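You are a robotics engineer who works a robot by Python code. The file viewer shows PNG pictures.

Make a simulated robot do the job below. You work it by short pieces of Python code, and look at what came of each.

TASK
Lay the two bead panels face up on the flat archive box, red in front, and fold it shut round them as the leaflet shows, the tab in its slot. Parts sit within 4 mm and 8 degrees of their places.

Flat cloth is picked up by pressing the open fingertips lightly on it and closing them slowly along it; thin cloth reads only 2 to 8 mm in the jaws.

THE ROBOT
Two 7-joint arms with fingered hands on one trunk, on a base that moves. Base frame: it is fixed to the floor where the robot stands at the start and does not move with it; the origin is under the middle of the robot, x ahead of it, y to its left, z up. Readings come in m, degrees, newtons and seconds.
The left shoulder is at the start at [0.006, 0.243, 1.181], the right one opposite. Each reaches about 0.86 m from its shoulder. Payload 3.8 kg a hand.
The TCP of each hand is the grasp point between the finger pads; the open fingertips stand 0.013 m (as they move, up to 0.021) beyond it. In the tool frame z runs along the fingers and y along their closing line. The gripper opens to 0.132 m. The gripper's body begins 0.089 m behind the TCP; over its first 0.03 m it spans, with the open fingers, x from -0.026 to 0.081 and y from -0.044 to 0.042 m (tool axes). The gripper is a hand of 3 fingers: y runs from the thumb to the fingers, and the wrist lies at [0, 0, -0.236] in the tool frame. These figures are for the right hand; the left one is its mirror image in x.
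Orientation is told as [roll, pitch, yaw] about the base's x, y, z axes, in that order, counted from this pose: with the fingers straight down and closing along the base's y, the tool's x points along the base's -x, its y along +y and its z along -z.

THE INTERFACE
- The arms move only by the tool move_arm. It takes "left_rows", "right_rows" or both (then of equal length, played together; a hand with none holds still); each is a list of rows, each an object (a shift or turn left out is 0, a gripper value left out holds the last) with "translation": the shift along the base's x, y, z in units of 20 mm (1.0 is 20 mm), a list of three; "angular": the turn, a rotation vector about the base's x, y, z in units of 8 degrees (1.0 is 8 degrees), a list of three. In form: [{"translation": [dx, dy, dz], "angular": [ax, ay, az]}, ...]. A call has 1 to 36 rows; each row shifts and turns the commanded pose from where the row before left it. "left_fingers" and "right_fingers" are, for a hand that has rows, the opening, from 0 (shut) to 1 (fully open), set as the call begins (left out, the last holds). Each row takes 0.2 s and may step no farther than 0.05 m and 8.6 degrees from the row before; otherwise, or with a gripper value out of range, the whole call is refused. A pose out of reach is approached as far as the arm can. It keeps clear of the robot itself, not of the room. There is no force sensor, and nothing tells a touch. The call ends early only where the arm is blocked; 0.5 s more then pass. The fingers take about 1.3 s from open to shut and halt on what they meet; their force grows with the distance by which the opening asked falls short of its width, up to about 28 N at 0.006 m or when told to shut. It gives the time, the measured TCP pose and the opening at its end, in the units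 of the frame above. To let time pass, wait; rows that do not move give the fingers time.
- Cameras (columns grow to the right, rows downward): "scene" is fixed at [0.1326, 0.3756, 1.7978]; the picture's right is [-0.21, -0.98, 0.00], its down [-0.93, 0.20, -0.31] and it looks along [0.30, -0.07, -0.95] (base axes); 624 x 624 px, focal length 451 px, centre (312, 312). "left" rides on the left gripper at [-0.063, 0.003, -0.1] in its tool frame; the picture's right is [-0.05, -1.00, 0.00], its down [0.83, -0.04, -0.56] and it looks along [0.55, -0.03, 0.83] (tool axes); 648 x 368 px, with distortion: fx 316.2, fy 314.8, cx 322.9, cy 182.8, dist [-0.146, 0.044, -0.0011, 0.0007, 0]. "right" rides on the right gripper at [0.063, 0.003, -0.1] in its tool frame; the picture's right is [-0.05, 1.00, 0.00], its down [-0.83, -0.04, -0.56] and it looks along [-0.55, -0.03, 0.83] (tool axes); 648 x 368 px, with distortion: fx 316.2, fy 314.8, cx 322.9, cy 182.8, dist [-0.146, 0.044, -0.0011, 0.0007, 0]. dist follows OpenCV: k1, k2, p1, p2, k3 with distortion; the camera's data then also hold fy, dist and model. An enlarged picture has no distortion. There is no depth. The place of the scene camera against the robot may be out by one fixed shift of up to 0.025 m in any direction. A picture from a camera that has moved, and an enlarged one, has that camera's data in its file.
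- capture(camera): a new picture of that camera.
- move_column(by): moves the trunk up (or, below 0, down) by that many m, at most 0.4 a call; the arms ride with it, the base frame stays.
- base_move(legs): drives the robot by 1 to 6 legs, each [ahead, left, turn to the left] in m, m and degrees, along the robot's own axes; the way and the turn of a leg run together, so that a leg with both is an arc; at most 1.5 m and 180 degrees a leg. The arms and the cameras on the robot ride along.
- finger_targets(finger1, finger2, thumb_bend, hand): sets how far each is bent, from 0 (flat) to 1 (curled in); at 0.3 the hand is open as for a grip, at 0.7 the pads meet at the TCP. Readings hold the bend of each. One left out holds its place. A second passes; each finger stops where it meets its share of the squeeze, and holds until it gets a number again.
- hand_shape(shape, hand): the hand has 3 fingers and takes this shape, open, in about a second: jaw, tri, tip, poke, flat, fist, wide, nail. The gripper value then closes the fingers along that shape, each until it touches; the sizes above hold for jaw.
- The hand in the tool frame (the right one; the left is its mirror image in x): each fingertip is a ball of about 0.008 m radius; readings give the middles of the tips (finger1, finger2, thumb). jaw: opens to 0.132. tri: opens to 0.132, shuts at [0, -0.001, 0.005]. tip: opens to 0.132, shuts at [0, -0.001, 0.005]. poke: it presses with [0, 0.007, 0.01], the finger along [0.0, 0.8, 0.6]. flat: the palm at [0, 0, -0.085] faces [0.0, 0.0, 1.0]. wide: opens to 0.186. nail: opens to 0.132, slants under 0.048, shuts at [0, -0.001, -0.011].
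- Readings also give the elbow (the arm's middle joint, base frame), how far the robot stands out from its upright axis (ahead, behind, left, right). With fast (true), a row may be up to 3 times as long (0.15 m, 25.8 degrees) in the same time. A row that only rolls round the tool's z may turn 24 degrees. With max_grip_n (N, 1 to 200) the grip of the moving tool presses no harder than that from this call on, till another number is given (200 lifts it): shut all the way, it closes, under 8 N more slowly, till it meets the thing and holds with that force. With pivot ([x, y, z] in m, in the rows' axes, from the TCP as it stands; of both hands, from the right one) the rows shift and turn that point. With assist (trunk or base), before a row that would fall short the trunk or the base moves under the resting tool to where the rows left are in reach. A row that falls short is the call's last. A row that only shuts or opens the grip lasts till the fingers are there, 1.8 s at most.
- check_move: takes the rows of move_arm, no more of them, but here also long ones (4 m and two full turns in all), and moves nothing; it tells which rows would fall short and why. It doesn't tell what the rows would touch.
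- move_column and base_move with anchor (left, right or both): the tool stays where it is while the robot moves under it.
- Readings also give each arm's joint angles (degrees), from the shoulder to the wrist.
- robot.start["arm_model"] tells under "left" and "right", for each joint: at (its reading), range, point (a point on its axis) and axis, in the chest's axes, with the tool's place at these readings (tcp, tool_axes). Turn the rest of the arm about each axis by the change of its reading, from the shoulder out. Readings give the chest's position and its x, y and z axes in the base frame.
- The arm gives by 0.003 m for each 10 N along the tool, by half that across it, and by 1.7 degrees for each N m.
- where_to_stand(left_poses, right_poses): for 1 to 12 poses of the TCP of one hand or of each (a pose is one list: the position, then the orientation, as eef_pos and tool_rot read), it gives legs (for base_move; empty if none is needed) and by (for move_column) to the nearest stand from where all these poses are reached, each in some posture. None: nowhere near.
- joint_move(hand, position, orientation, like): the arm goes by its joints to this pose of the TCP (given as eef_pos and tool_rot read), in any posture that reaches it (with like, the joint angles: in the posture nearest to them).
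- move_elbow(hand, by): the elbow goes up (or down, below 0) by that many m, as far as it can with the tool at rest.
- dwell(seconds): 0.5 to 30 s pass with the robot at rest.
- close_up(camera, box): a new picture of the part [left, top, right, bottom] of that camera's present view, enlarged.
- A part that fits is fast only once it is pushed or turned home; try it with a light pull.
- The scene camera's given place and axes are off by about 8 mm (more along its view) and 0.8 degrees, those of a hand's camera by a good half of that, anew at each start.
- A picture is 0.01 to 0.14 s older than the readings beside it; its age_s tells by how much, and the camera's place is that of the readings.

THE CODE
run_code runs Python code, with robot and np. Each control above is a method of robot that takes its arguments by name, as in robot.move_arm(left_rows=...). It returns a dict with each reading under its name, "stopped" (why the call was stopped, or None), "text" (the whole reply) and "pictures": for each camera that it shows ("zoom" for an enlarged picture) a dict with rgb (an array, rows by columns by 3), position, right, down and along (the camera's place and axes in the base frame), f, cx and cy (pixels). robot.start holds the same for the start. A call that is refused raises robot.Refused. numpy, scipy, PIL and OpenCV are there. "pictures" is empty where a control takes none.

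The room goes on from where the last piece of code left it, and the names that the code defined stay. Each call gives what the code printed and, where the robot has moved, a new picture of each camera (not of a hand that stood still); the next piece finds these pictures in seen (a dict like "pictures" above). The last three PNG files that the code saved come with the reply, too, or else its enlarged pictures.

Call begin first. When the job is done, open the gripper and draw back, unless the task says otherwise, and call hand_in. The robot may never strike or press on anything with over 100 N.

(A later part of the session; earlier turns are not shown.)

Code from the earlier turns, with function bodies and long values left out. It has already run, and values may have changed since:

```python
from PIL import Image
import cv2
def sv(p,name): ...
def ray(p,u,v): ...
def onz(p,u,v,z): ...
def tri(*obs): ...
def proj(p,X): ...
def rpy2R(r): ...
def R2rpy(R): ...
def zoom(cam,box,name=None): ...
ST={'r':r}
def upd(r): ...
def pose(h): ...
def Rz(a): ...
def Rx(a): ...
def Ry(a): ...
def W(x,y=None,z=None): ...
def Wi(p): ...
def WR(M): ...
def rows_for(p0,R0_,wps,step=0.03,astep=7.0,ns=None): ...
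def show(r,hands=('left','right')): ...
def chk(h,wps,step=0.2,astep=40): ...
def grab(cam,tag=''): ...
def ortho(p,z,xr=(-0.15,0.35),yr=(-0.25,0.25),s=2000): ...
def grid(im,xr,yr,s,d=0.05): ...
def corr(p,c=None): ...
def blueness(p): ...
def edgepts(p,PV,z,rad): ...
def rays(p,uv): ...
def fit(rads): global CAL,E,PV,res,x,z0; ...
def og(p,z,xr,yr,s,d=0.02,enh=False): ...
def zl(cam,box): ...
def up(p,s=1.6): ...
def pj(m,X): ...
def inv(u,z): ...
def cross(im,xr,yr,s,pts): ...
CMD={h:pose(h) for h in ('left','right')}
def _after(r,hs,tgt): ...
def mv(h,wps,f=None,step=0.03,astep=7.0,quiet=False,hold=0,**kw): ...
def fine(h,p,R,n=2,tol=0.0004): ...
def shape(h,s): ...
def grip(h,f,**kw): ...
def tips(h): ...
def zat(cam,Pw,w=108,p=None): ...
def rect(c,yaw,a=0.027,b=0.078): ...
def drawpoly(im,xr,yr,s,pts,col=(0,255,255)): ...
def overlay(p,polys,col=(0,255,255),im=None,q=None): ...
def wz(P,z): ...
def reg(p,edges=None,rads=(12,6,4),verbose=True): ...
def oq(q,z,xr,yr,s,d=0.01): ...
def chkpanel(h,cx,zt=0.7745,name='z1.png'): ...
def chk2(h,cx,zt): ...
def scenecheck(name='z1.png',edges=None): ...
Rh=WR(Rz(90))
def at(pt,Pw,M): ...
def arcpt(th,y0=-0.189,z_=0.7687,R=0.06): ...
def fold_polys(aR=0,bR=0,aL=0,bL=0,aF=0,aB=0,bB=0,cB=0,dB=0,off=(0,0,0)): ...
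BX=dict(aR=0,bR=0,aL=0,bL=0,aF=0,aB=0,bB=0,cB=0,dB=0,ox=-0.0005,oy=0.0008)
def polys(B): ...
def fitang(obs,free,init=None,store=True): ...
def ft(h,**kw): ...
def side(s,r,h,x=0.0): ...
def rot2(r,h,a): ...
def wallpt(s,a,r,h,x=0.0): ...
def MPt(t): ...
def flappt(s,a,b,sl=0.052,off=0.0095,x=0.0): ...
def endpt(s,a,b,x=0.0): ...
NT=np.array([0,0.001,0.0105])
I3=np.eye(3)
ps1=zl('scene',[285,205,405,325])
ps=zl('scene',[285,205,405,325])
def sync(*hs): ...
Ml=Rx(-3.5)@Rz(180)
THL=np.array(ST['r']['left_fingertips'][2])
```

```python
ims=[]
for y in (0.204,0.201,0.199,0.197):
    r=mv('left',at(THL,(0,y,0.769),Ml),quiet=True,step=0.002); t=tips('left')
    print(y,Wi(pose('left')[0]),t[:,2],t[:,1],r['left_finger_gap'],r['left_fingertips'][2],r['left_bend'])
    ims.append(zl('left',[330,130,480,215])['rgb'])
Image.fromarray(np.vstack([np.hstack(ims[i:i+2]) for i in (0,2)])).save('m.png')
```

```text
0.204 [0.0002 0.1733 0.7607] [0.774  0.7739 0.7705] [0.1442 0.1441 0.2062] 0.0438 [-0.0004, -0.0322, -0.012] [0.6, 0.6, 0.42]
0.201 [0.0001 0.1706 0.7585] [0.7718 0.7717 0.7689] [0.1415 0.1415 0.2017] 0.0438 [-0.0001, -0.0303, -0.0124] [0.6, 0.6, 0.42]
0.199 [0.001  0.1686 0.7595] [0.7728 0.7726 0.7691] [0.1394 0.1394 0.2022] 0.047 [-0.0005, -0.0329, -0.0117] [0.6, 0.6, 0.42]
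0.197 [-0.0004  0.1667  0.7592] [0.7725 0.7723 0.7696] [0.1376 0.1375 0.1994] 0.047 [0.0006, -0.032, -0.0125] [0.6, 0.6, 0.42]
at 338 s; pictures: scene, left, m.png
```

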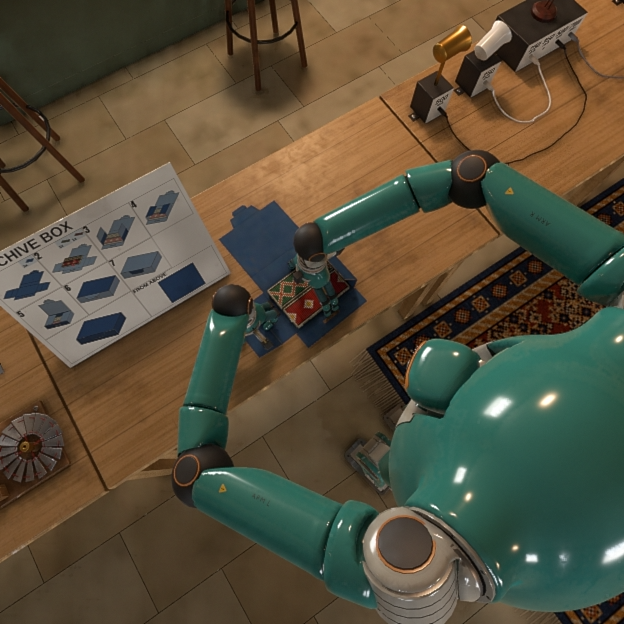

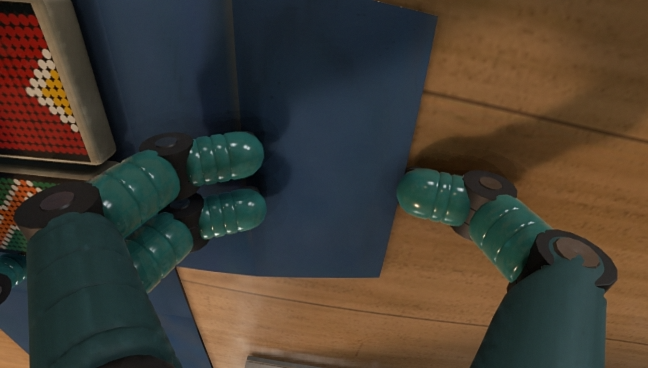

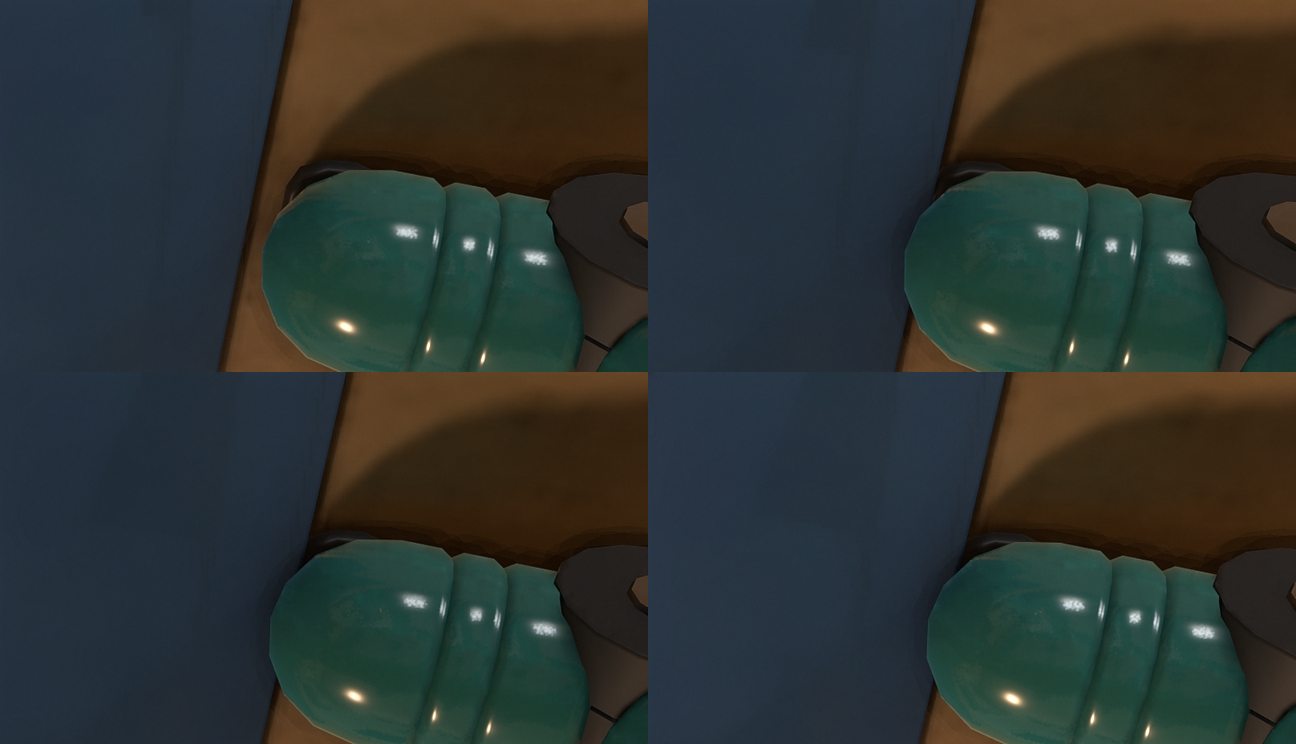

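```python
def arcL(th,y0=0.197,z_=0.769,R=0.06):
    t=np.radians(th); return (0,y0-R*(1-np.cos(t)),z_+R*np.sin(t))
mv('left',[at(THL,arcL(t,0.1965),Ml) for t in (0,1.5,3,5,7,10,12.5,15)],step=0.003)
```

```text
left W [0.0002 0.1652 0.775 ] rpyW [   3.7    0.1 -179.8] gap 0.0473 q [59.7, 42.3, -61.1, 84.4, -110.8, 80.3, 139.4]
  errW mm [0.2 3.6 0.5] deg 0.3
at 340 s; pictures: scene, left
```

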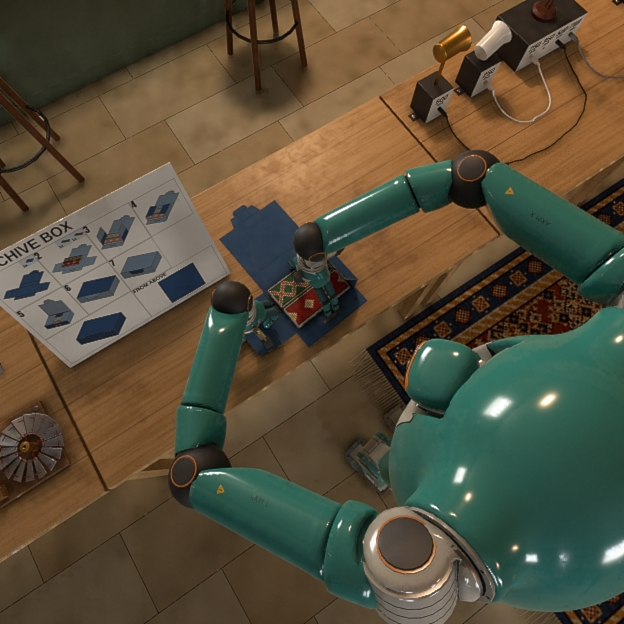

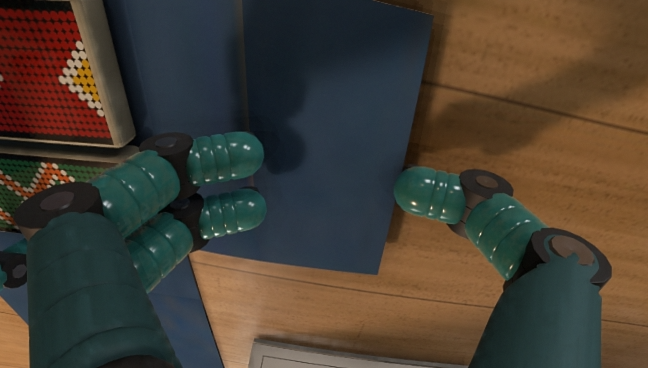

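```python
mv('left',[at(THL,arcL(t,0.1957),Ml) for t in (17,20,23,26,29,33,37,41,45,50)],step=0.005)
p1=grab('left')
P=arcL(50,0.1957)
mv('left',[at(THL,(0,P[1]+0.010,P[2]-0.006),Ml),at(THL,(0,P[1]+0.025,P[2]-0.008),Ml)],step=0.004); sync('left')
p2=grab('left')
Image.fromarray(np.vstack([p1['rgb'],p2['rgb']])).save('z1.png')
```

```text
left W [0.0006 0.1449 0.8059] rpyW [   3.7    0.1 -179.8] gap 0.0437 q [62.6, 41.6, -60.1, 86.9, -109.5, 84.0, 142.7]
  errW mm [0.6 3.5 0.9] deg 0.3
left W [0.0003 0.1675 0.7957] rpyW [   3.9   -0.1 -179.8] gap 0.0437 q [60.8, 44.0, -59.7, 86.9, -109.2, 82.4, 139.9]
  errW mm [ 0.3  1.1 -1.3] deg 0.46
at 345 s; pictures: scene, left, z1.png
```

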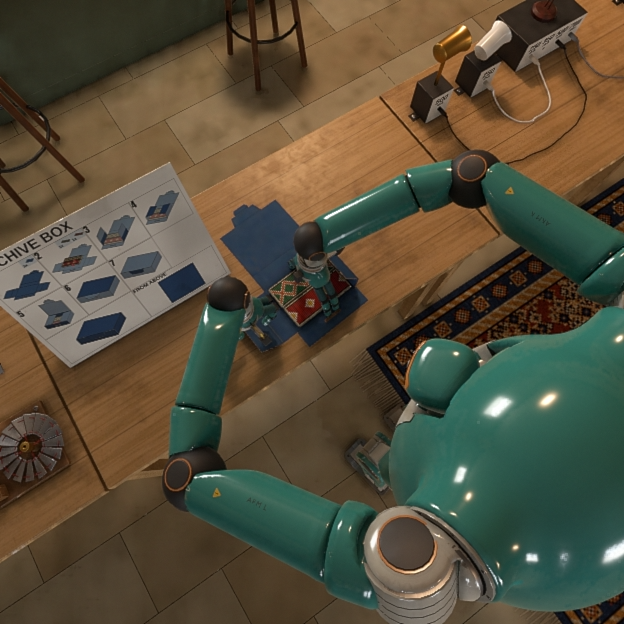

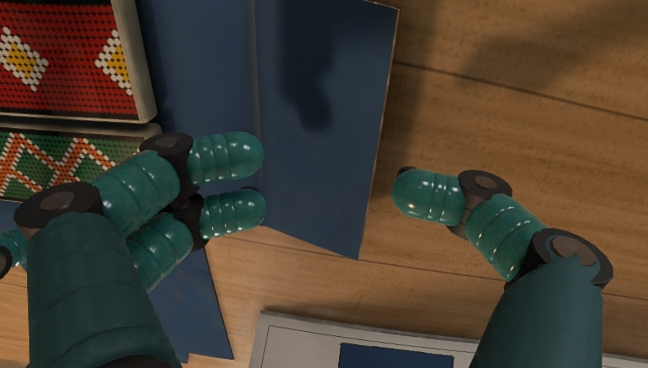

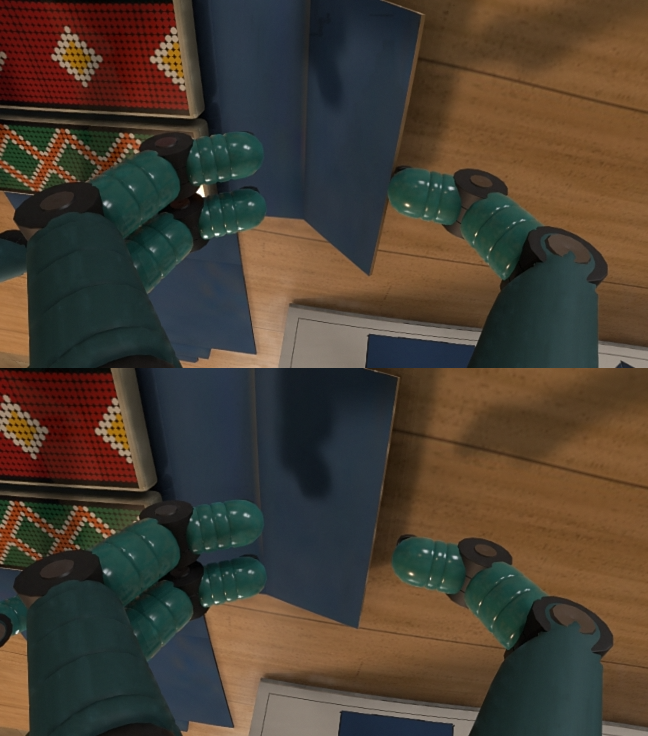

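```python
ps=zl('scene',[235,265,385,365])
q,x=reg(zl('scene',[205,185,395,375]),edges=[0,1,7,8,9,18,19,25])
BX['ox'],BX['oy']=x[0],x[1]
fitang([(p2,'Lf',3,398,9),(p2,'Lf',2,358,260),(p2,'lid',3,233,359)],['aL','bL'],dict(aL=0,bL=22))
ML=lambda t: Rx(-t)@Rz(180)
mv('left',[at(THL,side(1,0.118,0.03),ML(8)),at(THL,side(1,0.118,0.0115),ML(8))],step=0.012)
mv('left',[at(THL,side(1,0.088,0.0115),ML(8))],step=0.006)
mv('left',[at(THL,side(1,*rot2(0.088,0.0115,a)),ML(8+a*0.3)) for a in range(5,71,5)],step=0.008)
p1=grab('left')
mv('left',[at(THL,side(1,*rot2(0.088,0.0115,a)),ML(8+a*0.3)) for a in (60,50,40,30,22)],step=0.016); sync('left')
p2=grab('left')
Image.fromarray(np.vstack([p1['rgb'],p2['rgb']])).save('z1.png')
```

```text
reg scene 62 dx,dy mm [-0.5  0.2] yaw 0.01 dz 0.2 med 0.05
{'aL': 0.5, 'bL': 28.0} res mm [ 0.1 -1.   0.   0.1  1.5  0.4]
left W [-0.0016  0.1723  0.7669] rpyW [   7.9    0.1 -180. ] gap 0.0438 q [56.9, 44.2, -59.0, 84.4, -108.7, 76.9, 135.6]
  errW mm [-1.1 -0.4  1.3] deg 0.14
left W [-0.0015  0.1411  0.7663] rpyW [   7.9    0.1 -180. ] gap 0.0438 q [58.3, 40.6, -59.9, 83.7, -110.1, 77.5, 138.6]
  errW mm [-1.1 -1.6  0.7] deg 0.14
left W [-0.0014  0.0736  0.8552] rpyW [ 29.    0.1 179.9] gap 0.0473 q [56.8, 42.3, -48.6, 89.9, -96.3, 73.2, 136.2]
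  errW mm [-0.9  0.   2. ] deg 0.14
left W [-0.0008  0.1305  0.8035] rpyW [ 14.6   0.1 179.9] gap 0.0438 q [57.9, 43.5, -55.4, 87.4, -104.5, 77.0, 137.1]
  errW mm [-0.4 -0.8  1.9] deg 0.14
at 356 s; pictures: scene, left, z1.png
```

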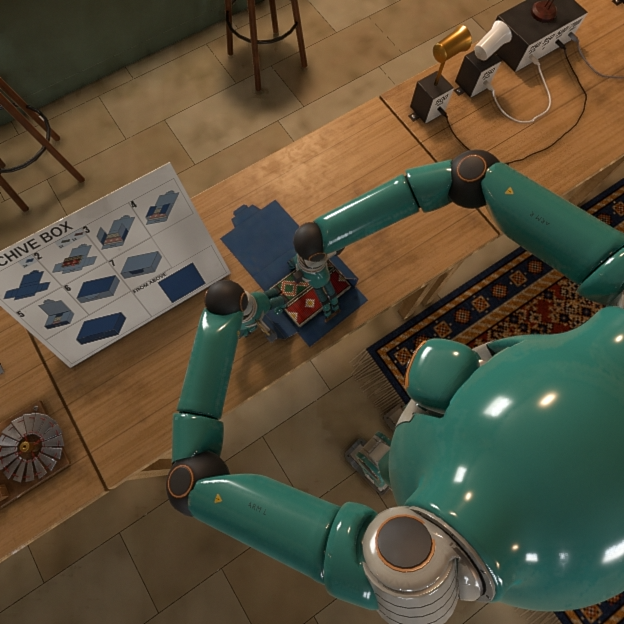

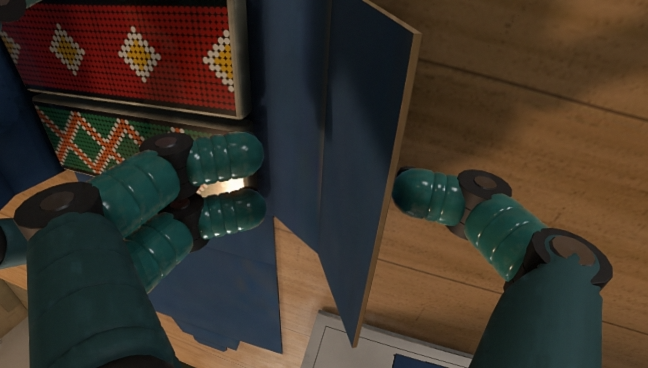

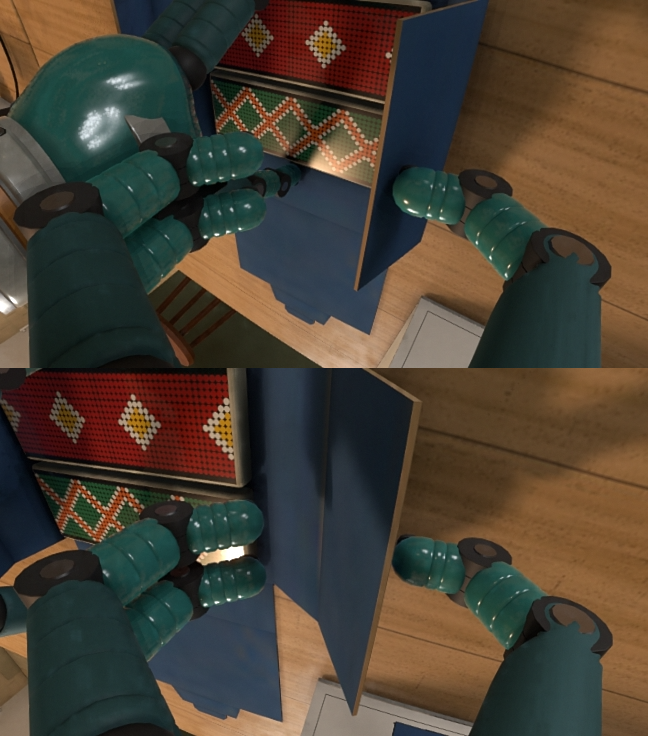

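```python
fitang([(p2,'Lf',3,414,33),(p2,'Lf',2,354,347),(p2,'Lw',2,319,253),(p2,'lid',3,282,353)],['aL','bL'],dict(aL=30,bL=30))
mv('left',[at(THL,side(1,0.100,0.085),ML(14)),at(THL,side(1,0.125,0.11),ML(10)),(W(0,0.25,0.87),WR(Rz(180)))],step=0.015)
shape('left','jaw'); grip('left',0.04)
mv('right',[(W(-0.001,-0.004,0.780),Rh),(W(-0.001,-0.021,0.780),Rh),(W(-0.001,-0.021,0.7715),Rh)],step=0.008)
PL=np.array([0.012,0.010,0.005])
def MLt(t): return Rx(-t)@Rz(90)
mv('left',[(W(0,0.23,0.85),WR(Rz(90))),at(PL,side(1,0.11,0.05),MLt(36))],step=0.02); sync('left')
wp=[at(PL,side(1,0.075,0.036),MLt(36)),at(PL,wallpt(1,30,0.061,0.0),MLt(35))]
for a in range(36,91,6):
    u=np.clip((a-48)/36,0,1)
    r_=0.061+(0.037-0.061)*u; h_=-0.0095*np.clip(u*1.8,0,1)
    wp.append(at(PL,wallpt(1,a,r_,h_),MLt(33)))
mv('left',wp,step=0.008)
print(tips('left'))
mv('left',[at(PL,wallpt(1,a,0.038,-0.0095),MLt(33)) for a in (96,104,110)],step=0.008)
print(tips('left'))
ps1=zl('scene',[225,255,345,375]); sv(ps1,'z1.png')
```

```text
{'aL': 32.8, 'bL': 29.2} res mm [ 0.3 -0.4 -0.2  0.5  0.5  0.3  1.5  1.3]
left W [-0.0006  0.2507  0.8697] rpyW [  0.    0.  179.9] gap 0.0438 q [62.9, 56.3, -55.5, 93.2, -103.5, 89.7, 135.4]
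  errW mm [-0.6  0.7 -0.3] deg 0.1
left gap 0.0063 bend [0.71, 0.71, 0.68] tips [[-0.0123, 0.0073, 0.003], [0.0114, 0.0077, 0.0039], [-0.0004, -0.0088, 0.0022]]
right W [-0.0006 -0.021   0.7731] rpyW [-0.   0.1 90.1] gap 0.1319 q [86.8, 24.6, -96.7, 72.9, 89.7, -63.8, -112.4]
  errW mm [ 0.4 -0.   1.6] deg 0.14
left W [0.0096 0.21   0.8083] rpyW [-0.3 36.4 89.6] gap 0.0051 q [48.9, 53.9, -47.8, 76.6, -77.0, 67.7, 15.6]
  errW mm [ 0.1 -0.9 -0.2] deg 0.52
left W [0.009  0.1116 0.7949] rpyW [ 0.3 32.7 90.1] gap 0.0038 q [54.5, 45.3, -54.7, 80.8, -87.4, 63.4, 31.8]
  errW mm [-0.6  1.1 -1.3] deg 0.4
[[-0.0007  0.1194  0.7836]
 [-0.0027  0.0981  0.7966]
 [ 0.0212  0.1088  0.7911]]
left W [0.0096 0.0976 0.798 ] rpyW [ 0.2 32.7 90.1] gap 0.0048 q [55.3, 44.0, -55.3, 81.0, -88.3, 63.1, 33.6]
  errW mm [ 0.1  0.6 -0.1] deg 0.34
[[ 0.      0.1054  0.7867]
 [-0.0014  0.0845  0.7997]
 [ 0.0218  0.0948  0.7943]]
at 374 s; pictures: scene, right, left, z1.png
```

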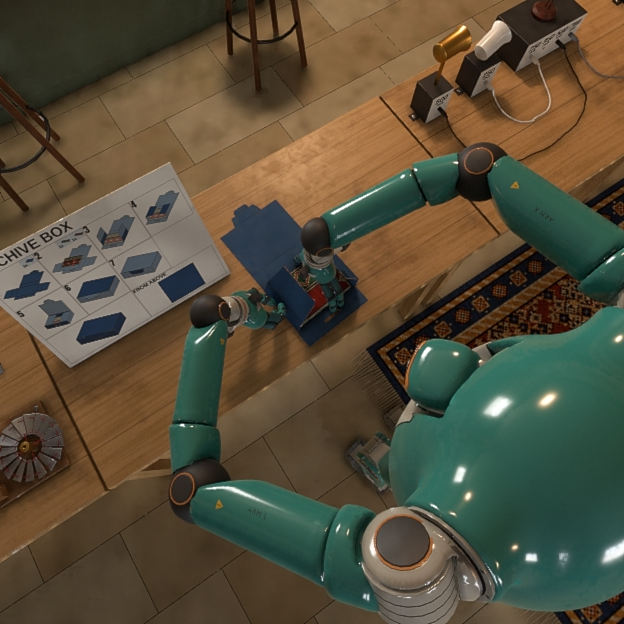

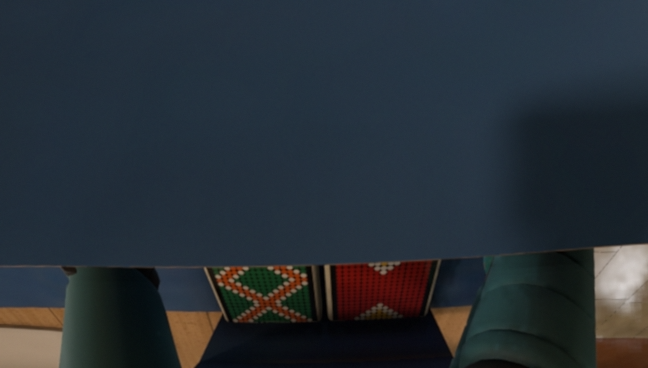

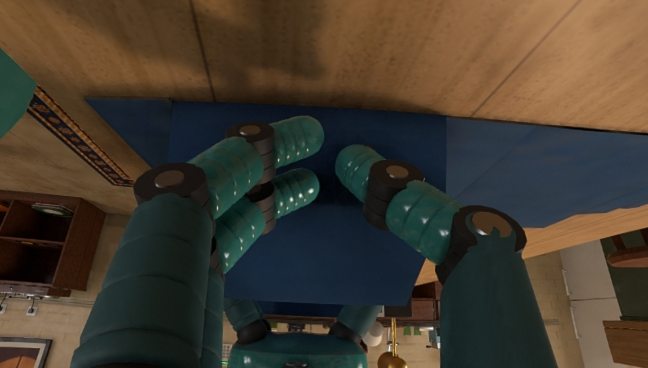

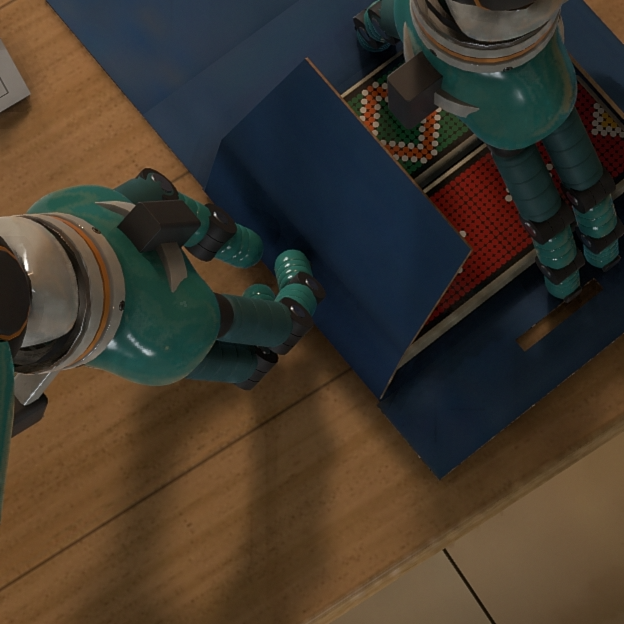

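```python
fitang([(ps1,'Lf',3,471,250),(ps1,'Lf',2,308,59),(ps1,'Lw',0,383,397),(ps1,'F',3,441,478)],['aL','bL','ox','oy'],dict(aL=110,bL=30),store=False)
mv('left',[at(PL,wallpt(1,a,0.038,-0.0095),MLt(33)) for a in (115.5,)],step=0.008)
r=upd(robot.dwell(seconds=12))
ps1=zl('scene',[225,255,345,375])
mv('left',[at(PL,wallpt(1,a,0.038,-0.0095),MLt(33)) for a in (105,95,85,75)]+[at(PL,side(1,0.05,0.036),MLt(33))],step=0.008); sync('left')
ps=zl('scene',[225,255,345,375])
Image.fromarray(np.hstack([ps1['rgb'],ps['rgb']])).save('z1.png')
```

```text
{'aL': 103.6, 'bL': 39.4, 'ox': 0.2, 'oy': -1.5} res mm [ 0.6 -0.  -0.5  0.1 -0.3 -0.   0.2 -0.1]
left W [0.0093 0.0963 0.7982] rpyW [ 0.3 32.7 90.2] gap 0.0046 q [55.4, 43.7, -55.5, 81.0, -88.5, 63.0, 34.0]
  errW mm [-0.2  3.1  0.7] deg 0.39
left W [0.0079 0.1516 0.7937] rpyW [ 0.3 32.7 90.2] gap 0.0041 q [52.5, 48.9, -53.1, 79.8, -84.4, 64.5, 26.5]
  errW mm [-1.6  0.6 -1.5] deg 0.39
at 389 s; pictures: scene, left, z1.png
```

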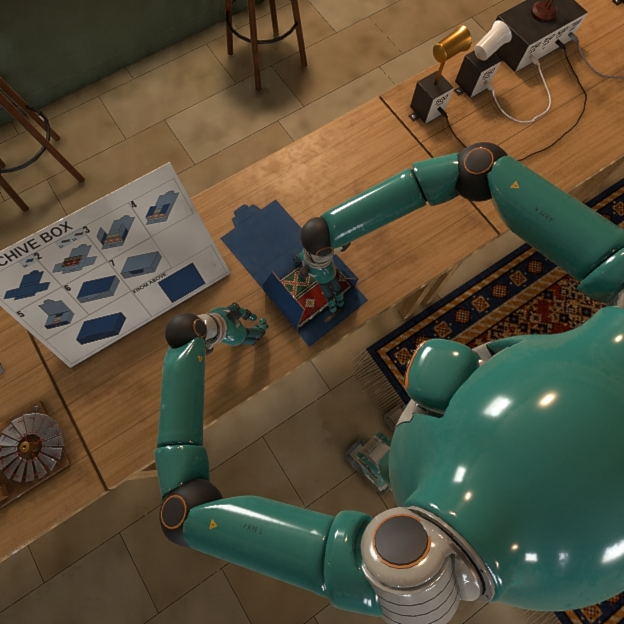

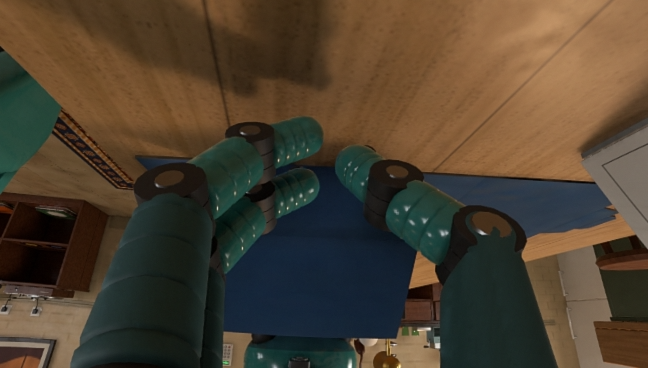

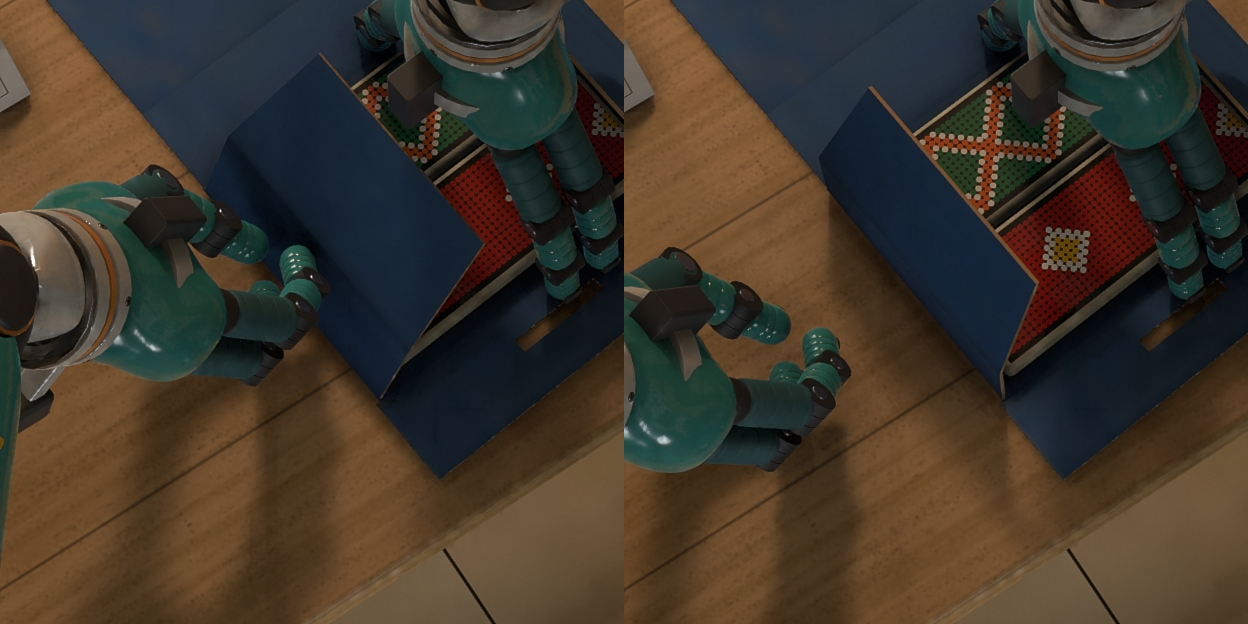

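```python
fitang([(ps,'Lf',3,1038-624,283),(ps,'Lf',2,873-624,87),(ps,'Lw',3,1004-624,368),(ps,'F',3,441,478)],['aL','bL','ox','oy'],dict(aL=90,bL=30))
mv('right',[(W(-0.001,-0.021,0.80),Rh),(W(-0.001,-0.005,0.90),Rh),(W(-0.02,-0.12,0.93),Rh),(W(-0.05,-0.25,0.90),WR(Rz(40)))],step=0.02); sync('right')
grip('left',1.0)
mv('left',[(W(-0.02,0.2,0.9),WR(Rz(100)))],step=0.025)
chk('left',[(W(-0.08,0.12,0.9),WR(Rz(150))),(W(-0.09,0.0,0.88),WR(Ry(-25)@Rz(180)))])
chk('right',[(W(-0.09,0.0,0.88),WR(Ry(-25)))])
```

```text
{'aL': 91.0, 'bL': 25.0, 'ox': -0.1, 'oy': -1.2} res mm [ 0.3 -0.7 -1.  -0.7  0.4  1.   0.3  0.3]
right W [-0.0524 -0.2503  0.8972] rpyW [-0.1 -0.2 39.7] gap 0.1317 q [91.9, 70.8, -96.3, 110.7, 93.0, -67.0, -71.3]
  errW mm [-2.4 -0.3 -2.8] deg 0.37
left gap 0.1314 bend [0.3, 0.3, 0.31] tips [[-0.0126, 0.0738, 0.0061], [0.0117, 0.0736, 0.0059], [-0.0006, -0.0751, 0.0039]]
left W [-0.0166  0.203   0.9024] rpyW [ -0.5   0.  100.4] gap 0.1318 q [71.2, 56.0, -62.5, 99.6, -98.8, 89.0, 66.1]
  errW mm [3.4 3.  2.4] deg 0.64
every row is in reach
left fingertips at the last pose, as now bent (base frame): [[0.447, 0.179, 0.869], [0.467, 0.189, 0.878], [0.39, 0.318, 0.874]]
every row is in reach
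right fingertips at the last pose, as now bent (base frame): [[0.381, 0.316, 0.871], [0.401, 0.325, 0.881], [0.458, 0.187, 0.876]]
at 397 s; pictures: scene, right, left
```

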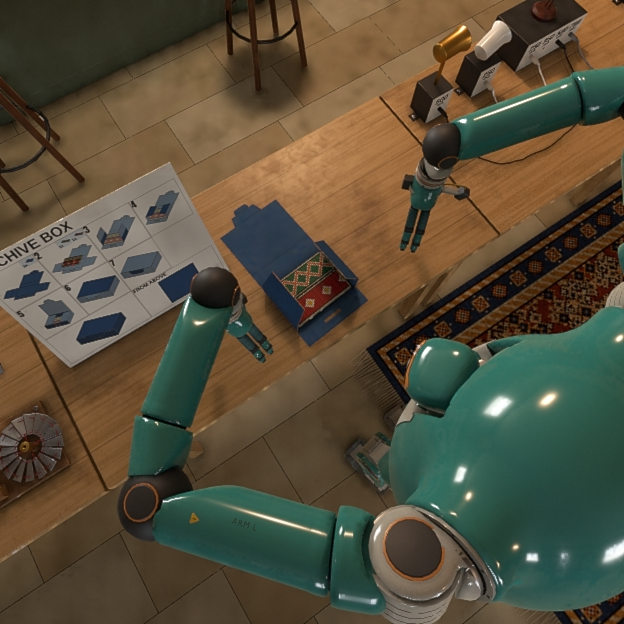

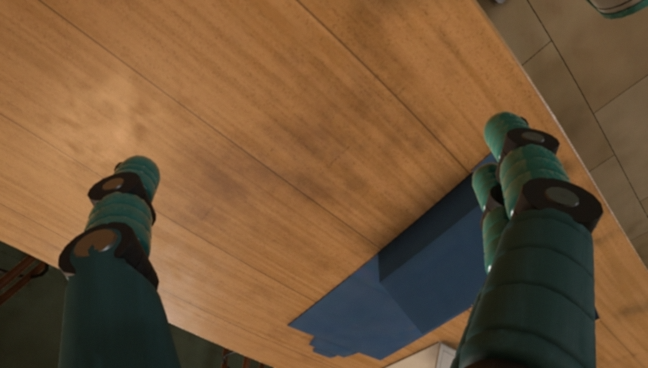

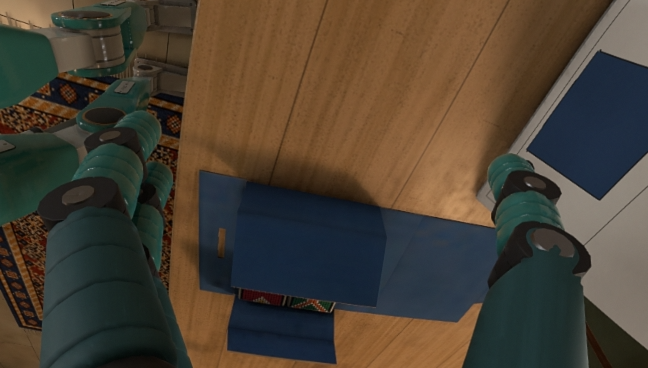

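```python
sync('left')
mv('right',[(W(-0.13,-0.12,0.88),WR(Ry(-10)@Rz(10))),(W(-0.135,0.0,0.85),WR(Ry(-20))),(W(-0.135,0.0,0.805),WR(Ry(-20)))],step=0.025); sync('right')
def orthoP(q,o,eu,ev,ur,vr,s):
    us=ur[0]+(np.arange(int(abs(ur[1]-ur[0])*s))+0.5)/s*np.sign(ur[1]-ur[0]); vs=vr[1]-(np.arange(int((vr[1]-vr[0])*s))+0.5)/s
    Vv,U=np.meshgrid(vs,us,indexing='ij')
    P=W(np.array(o)+U.ravel()[:,None]*np.array(eu)+Vv.ravel()[:,None]*np.array(ev))
    uv=(proj(q,P)-0.5).astype(np.float32).reshape(U.shape+(2,))
    im=cv2.remap(q['rgb'],uv[...,0],uv[...,1],cv2.INTER_CUBIC)
    im=(255*(im/255.)**0.6).astype(np.uint8)
    sg=np.sign(ur[1]-ur[0])
    for u in np.arange(-0.4,0.4,0.01):
        c=int(round((u-ur[0])*sg*s))
        if 0<=c<im.shape[1]:
            cv2.line(im,(c,0),(c,8),(255,255,0),1)
            if round(u*100)%2==0: cv2.putText(im,'%.0f'%(u*1000),(c-10,20),0,0.35,(255,255,0),1)
    for v in np.arange(-0.05,0.3,0.01):
        c=int(round((vr[1]-v)*s))
        if 0<=c<im.shape[0]: cv2.line(im,(0,c),(8,c),(255,255,0),1); cv2.putText(im,'%.0f'%(v*1000),(10,c+4),0,0.35,(255,255,0),1)
    return im
def frontview(p,x=-0.0646,s=5000,vr=(-0.01,0.11)):
    return orthoP(corr(p),(x+BX['ox'],0,0.7615),(0,1,0),(0,0,1),(0.12,-0.12),vr,s)
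pf=zl('right',[60,60,590,361])
Image.fromarray(frontview(pf)).save('z1.png')
```

```text
right W [-0.1337  0.0007  0.8062] rpyW [  0.1 -20.1   0. ] gap 0.1317 q [86.5, 25.7, -98.4, 116.3, 51.4, -78.8, 28.8]
  errW mm [1.3 0.7 1.2] deg 0.14
at 400 s; pictures: scene, right, z1.png
```

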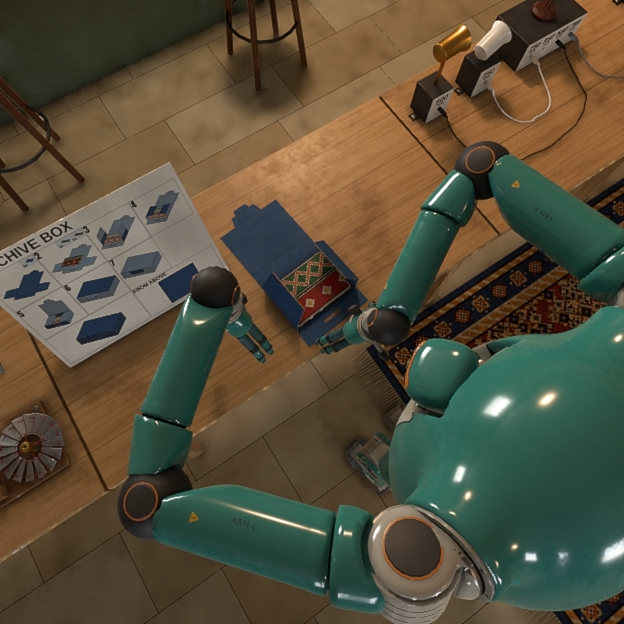

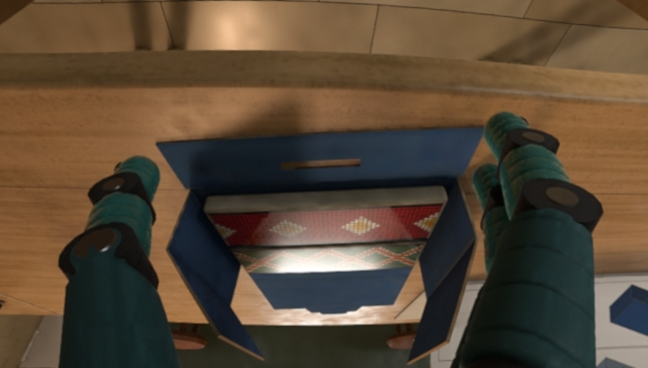

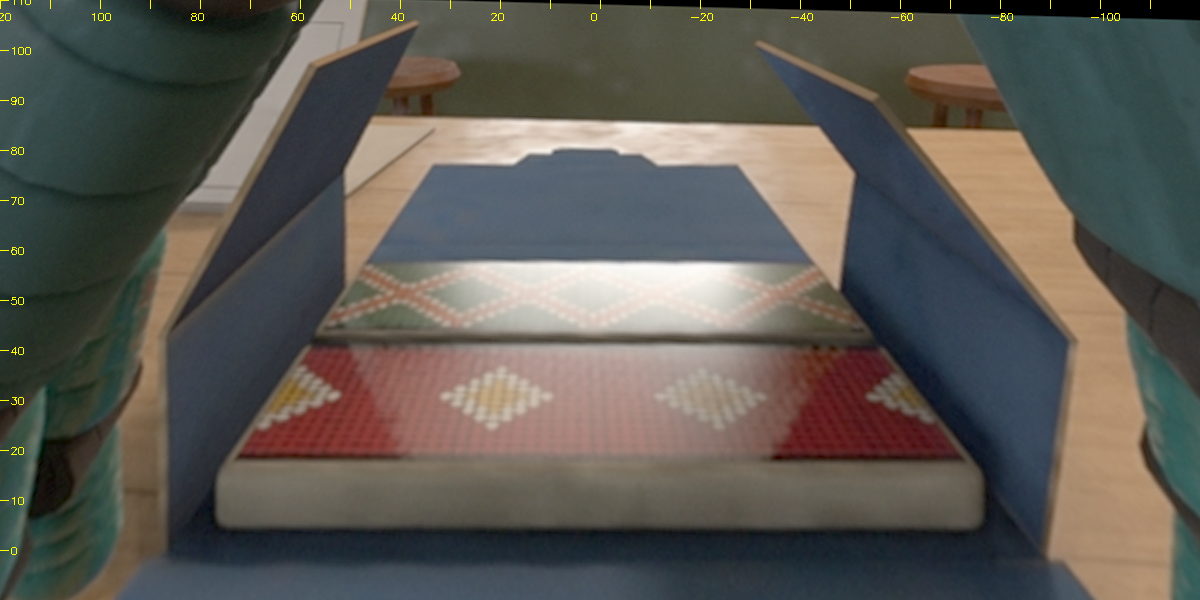

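```python
BX.update(ox=-0.0003,oy=-0.0005,aR=83.4,aL=90.5,bL=26)
mv('right',[(W(-0.135,0.0,0.87),WR(Ry(-20))),(W(-0.10,-0.16,0.90),WR(I3))],step=0.025); sync('right')
ft('right',finger1=0.705,finger2=0.705,thumb_bend=0.705)
grip('left',0.5); print(ST['r']['left_fingertips'])
MH=Ry(-15)@Rx(-2.0)@Rz(180)
mv('left',[(W(-0.12,0.15,0.88),WR(Rz(140))),(W(-0.10,0.04,0.85),WR(MH)),(W(-0.096,0.04,0.80),WR(MH))],step=0.02); sync('left'); print(tips('left'))
```

```text
right W [-0.1003 -0.1613  0.9001] rpyW [0.1 0.1 0.3] gap 0.1317 q [90.3, 61.2, -89.5, 119.5, 88.1, -72.1, -12.2]
  errW mm [-0.3 -1.3  0.1] deg 0.33
{'finger1': 0.705, 'finger2': 0.705, 'thumb_bend': 0.705} [[0.0115, 0.0104, 0.0057], [-0.0118, 0.0095, 0.006], [-0.0002, -0.0132, 0.0056]] [0.68, 0.68, 0.7] None
left gap 0.0661 bend [0.5, 0.5, 0.5] tips [[-0.0121, 0.04, 0.0046], [0.0122, 0.0412, 0.005], [-0.0002, -0.0423, 0.0038]]
[[-0.0121, 0.04, 0.0046], [0.0122, 0.0412, 0.005], [-0.0002, -0.0423, 0.0038]]
left W [-0.0968  0.0368  0.7994] rpyW [  2.4  15.  179.5] gap 0.066 q [53.7, 31.0, -63.7, 113.4, -138.9, 93.6, 170.3]
  errW mm [-0.8 -3.2 -0.6] deg 0.72
[[-0.1079 -0.004   0.7935]
 [-0.0845 -0.0047  0.7994]
 [-0.0952  0.0789  0.794 ]]
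at 410 s; pictures: scene, right, left
```

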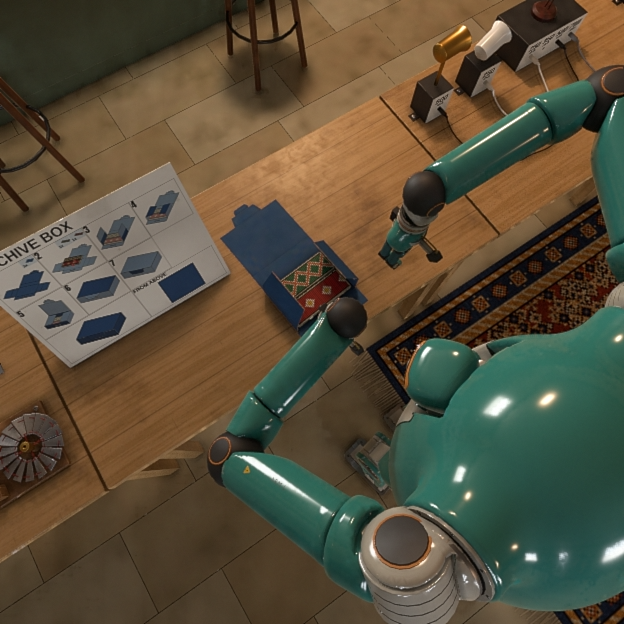

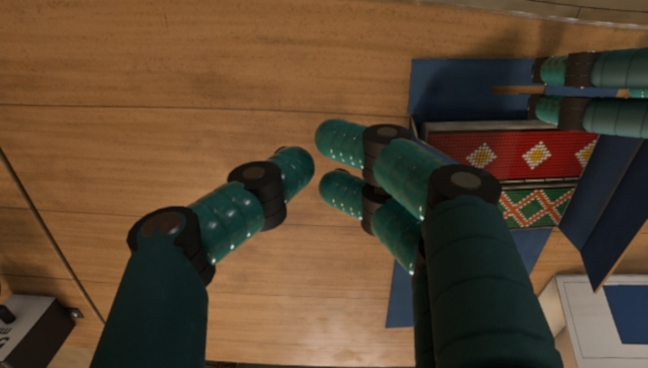

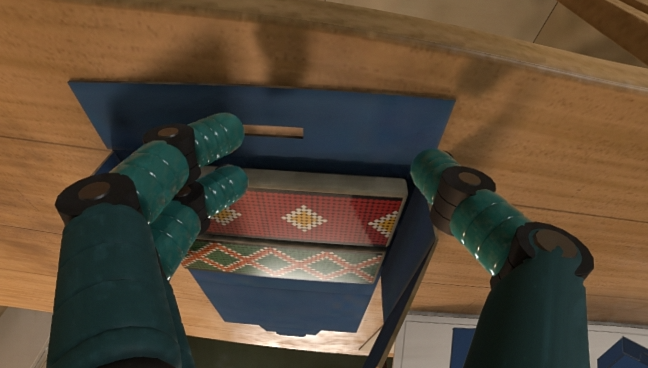

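```python
mv('left',[(W(-0.088,0.037,0.785),CMD['left'][1]),(W(-0.088,0.037,0.7722),CMD['left'][1])],step=0.006); print(tips('left'))
E0=np.array(endpt(-1,83.4,44.5)); print(E0)
mv('right',[(W(0,-0.14,0.90),WR(I3)),at(NT,E0+[0,0,0.025],I3)],step=0.02); sync('right')
mv('right',at(NT,E0+[0,-0.002,0.006],I3),step=0.008)
print(ST['r']['right_fingertips'],tips('right'))
z=zl('right',[230,90,430,203]); sv(z,'z1.png')
```

```text
left W [-0.0879  0.0363  0.7782] rpyW [  2.2  15.2 179.5] gap 0.066 q [52.6, 30.1, -64.7, 109.2, -140.7, 90.3, 168.3]
  errW mm [ 0.1 -0.7  6. ] deg 0.28
[[-0.0984 -0.0042  0.7713]
 [-0.0756 -0.0052  0.7781]
 [-0.0864  0.0794  0.7726]]
[-0.0003 -0.0571  0.8529]
right W [-0.0007 -0.0575  0.8887] rpyW [-0.1  0.2 -0.2] gap 0.0063 q [93.3, 37.5, -88.6, 86.3, 93.8, -74.5, -21.5]
  errW mm [-0.4  0.6  0.3] deg 0.3
right W [-0.0004 -0.0597  0.8707] rpyW [ 0.   0.2 -0.2] gap 0.0063 q [91.5, 36.9, -89.3, 85.6, 92.2, -73.0, -21.8]
  errW mm [-0.1  0.4  1.3] deg 0.28
[[0.0125, 0.0078, 0.0051], [-0.0119, 0.0082, 0.0045], [-0.0004, -0.0089, 0.0037]] [[-0.0129 -0.0518  0.8656]
 [ 0.0115 -0.0515  0.8662]
 [-0.0001 -0.0686  0.867 ]]
at 415 s; pictures: scene, right, left, z1.png
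```

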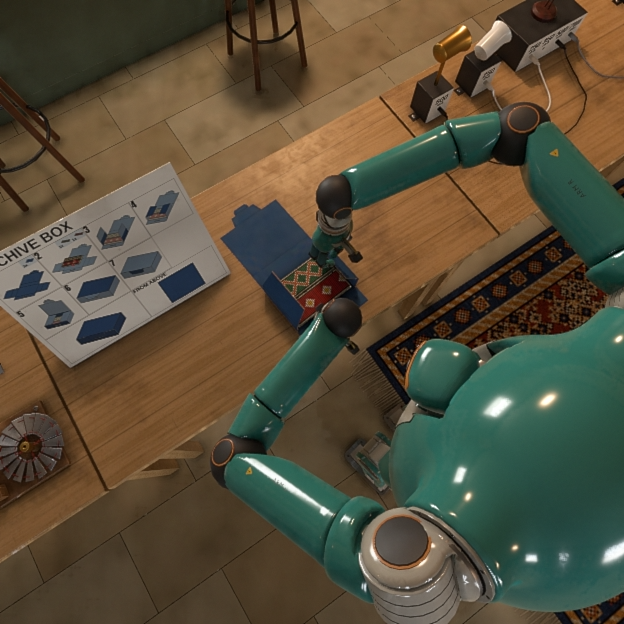

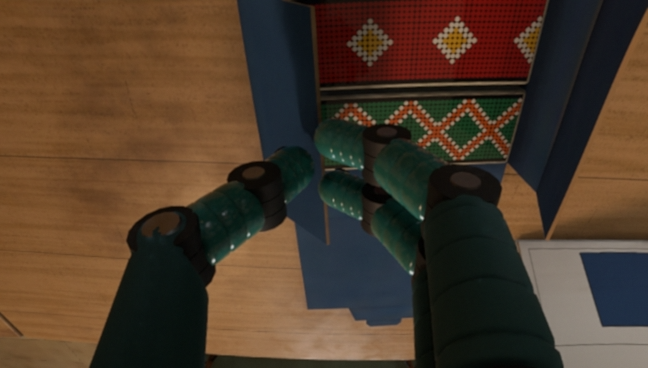

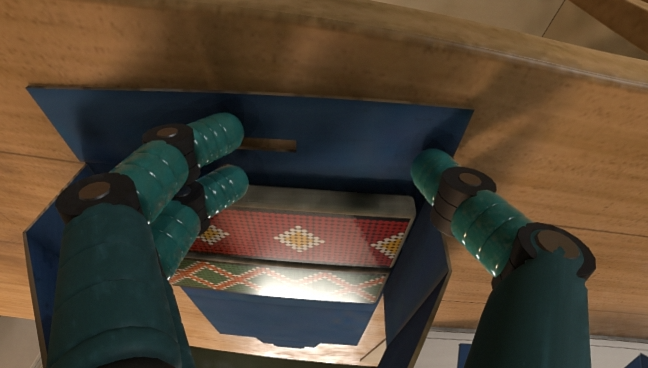

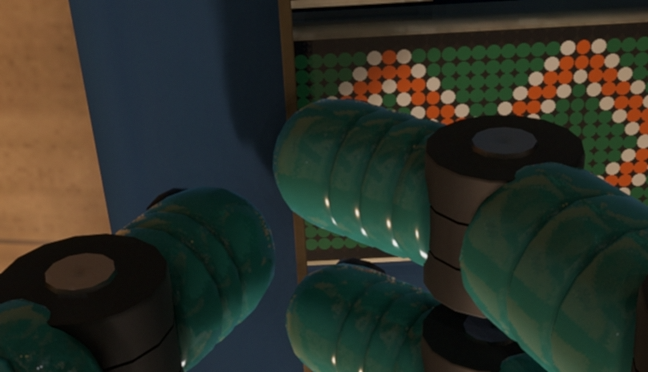

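```python
mv('left',(W(-0.088,0.037,0.7747),CMD['left'][1]),quiet=True)
NT=np.array([0,0.003,0.0105])
mv('right',[at(NT,endpt(-1,a,b),Rx(t)) for a,b,t in ((83.4,44.5,0),(84,50,0),(85,56,-1),(86,62,-2),(87,68,-4))],step=0.004)
z1=zl('right',[230,90,430,203])
ft('right',thumb_bend=0.27)
z2=zl('right',[230,90,430,203]); pl=grab('left')
Image.fromarray(np.hstack([z1['rgb'],z2['rgb']])).save('z1.png')
Image.fromarray(frontview(pl)).save('z2.png')
```

```text
right W [-0.0001 -0.039   0.843 ] rpyW [-4.1 -0.2  0.3] gap 0.005 q [91.2, 29.5, -91.3, 79.5, 89.7, -74.5, -20.3]
  errW mm [ 0.2 -0.1  1.1] deg 0.37
{'thumb_bend': 0.27} [[0.0125, 0.0078, 0.0051], [-0.0115, 0.0087, 0.0058], [0.0001, -0.0689, 0.0059]] [0.7, 0.7, 0.35] None
at 419 s; pictures: scene, right, z1.png, z2.png
```

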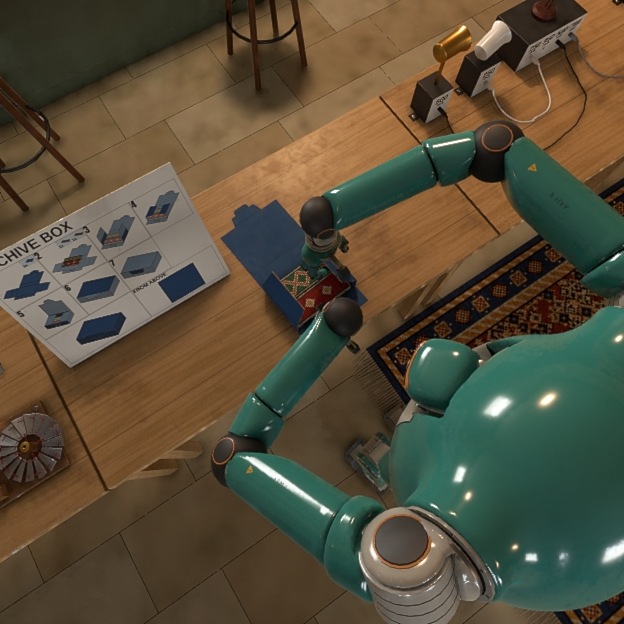

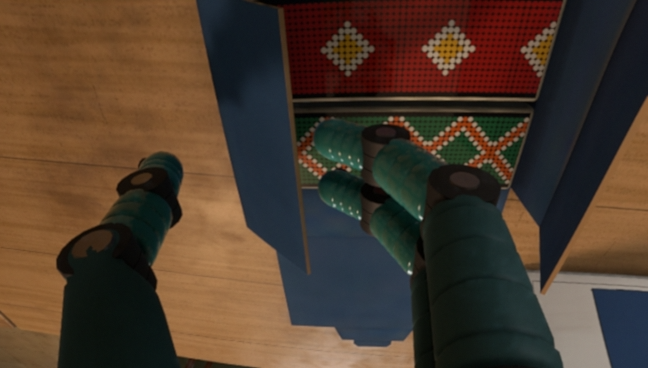

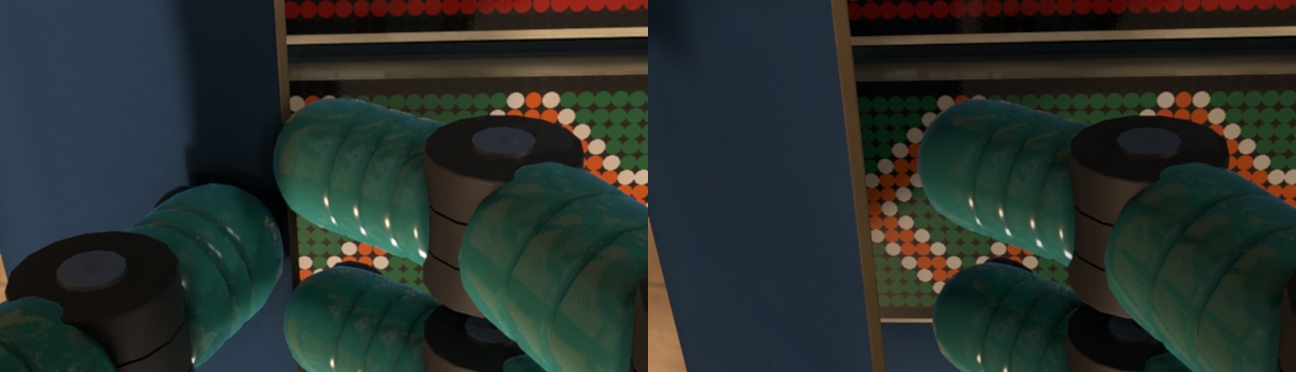

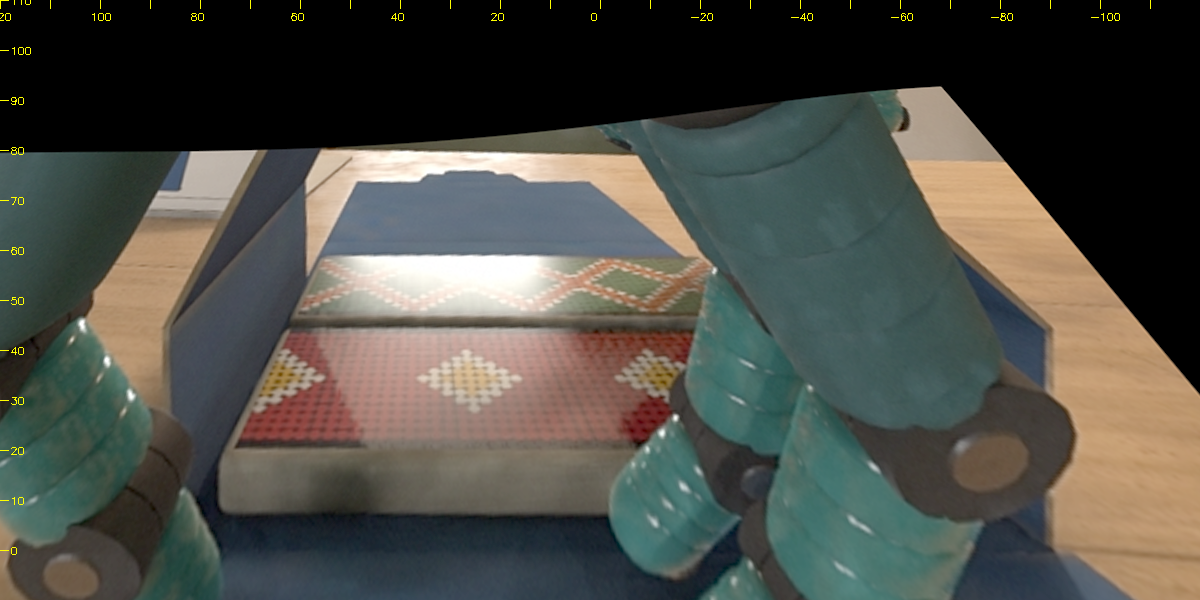

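```python
pr=grab('right')
a=zl('right',[230,0,340,62]); b=zl('right',[230,215,350,283])
Image.fromarray(np.hstack([a['rgb'][:360],b['rgb'][:360]])).save('z1.png')
print(ST['r']['right_fingertips'])
```

```text
[[0.0125, 0.0078, 0.0051], [-0.0115, 0.0087, 0.0058], [0.0001, -0.0689, 0.0059]]
at 419 s; pictures: z1.png
```

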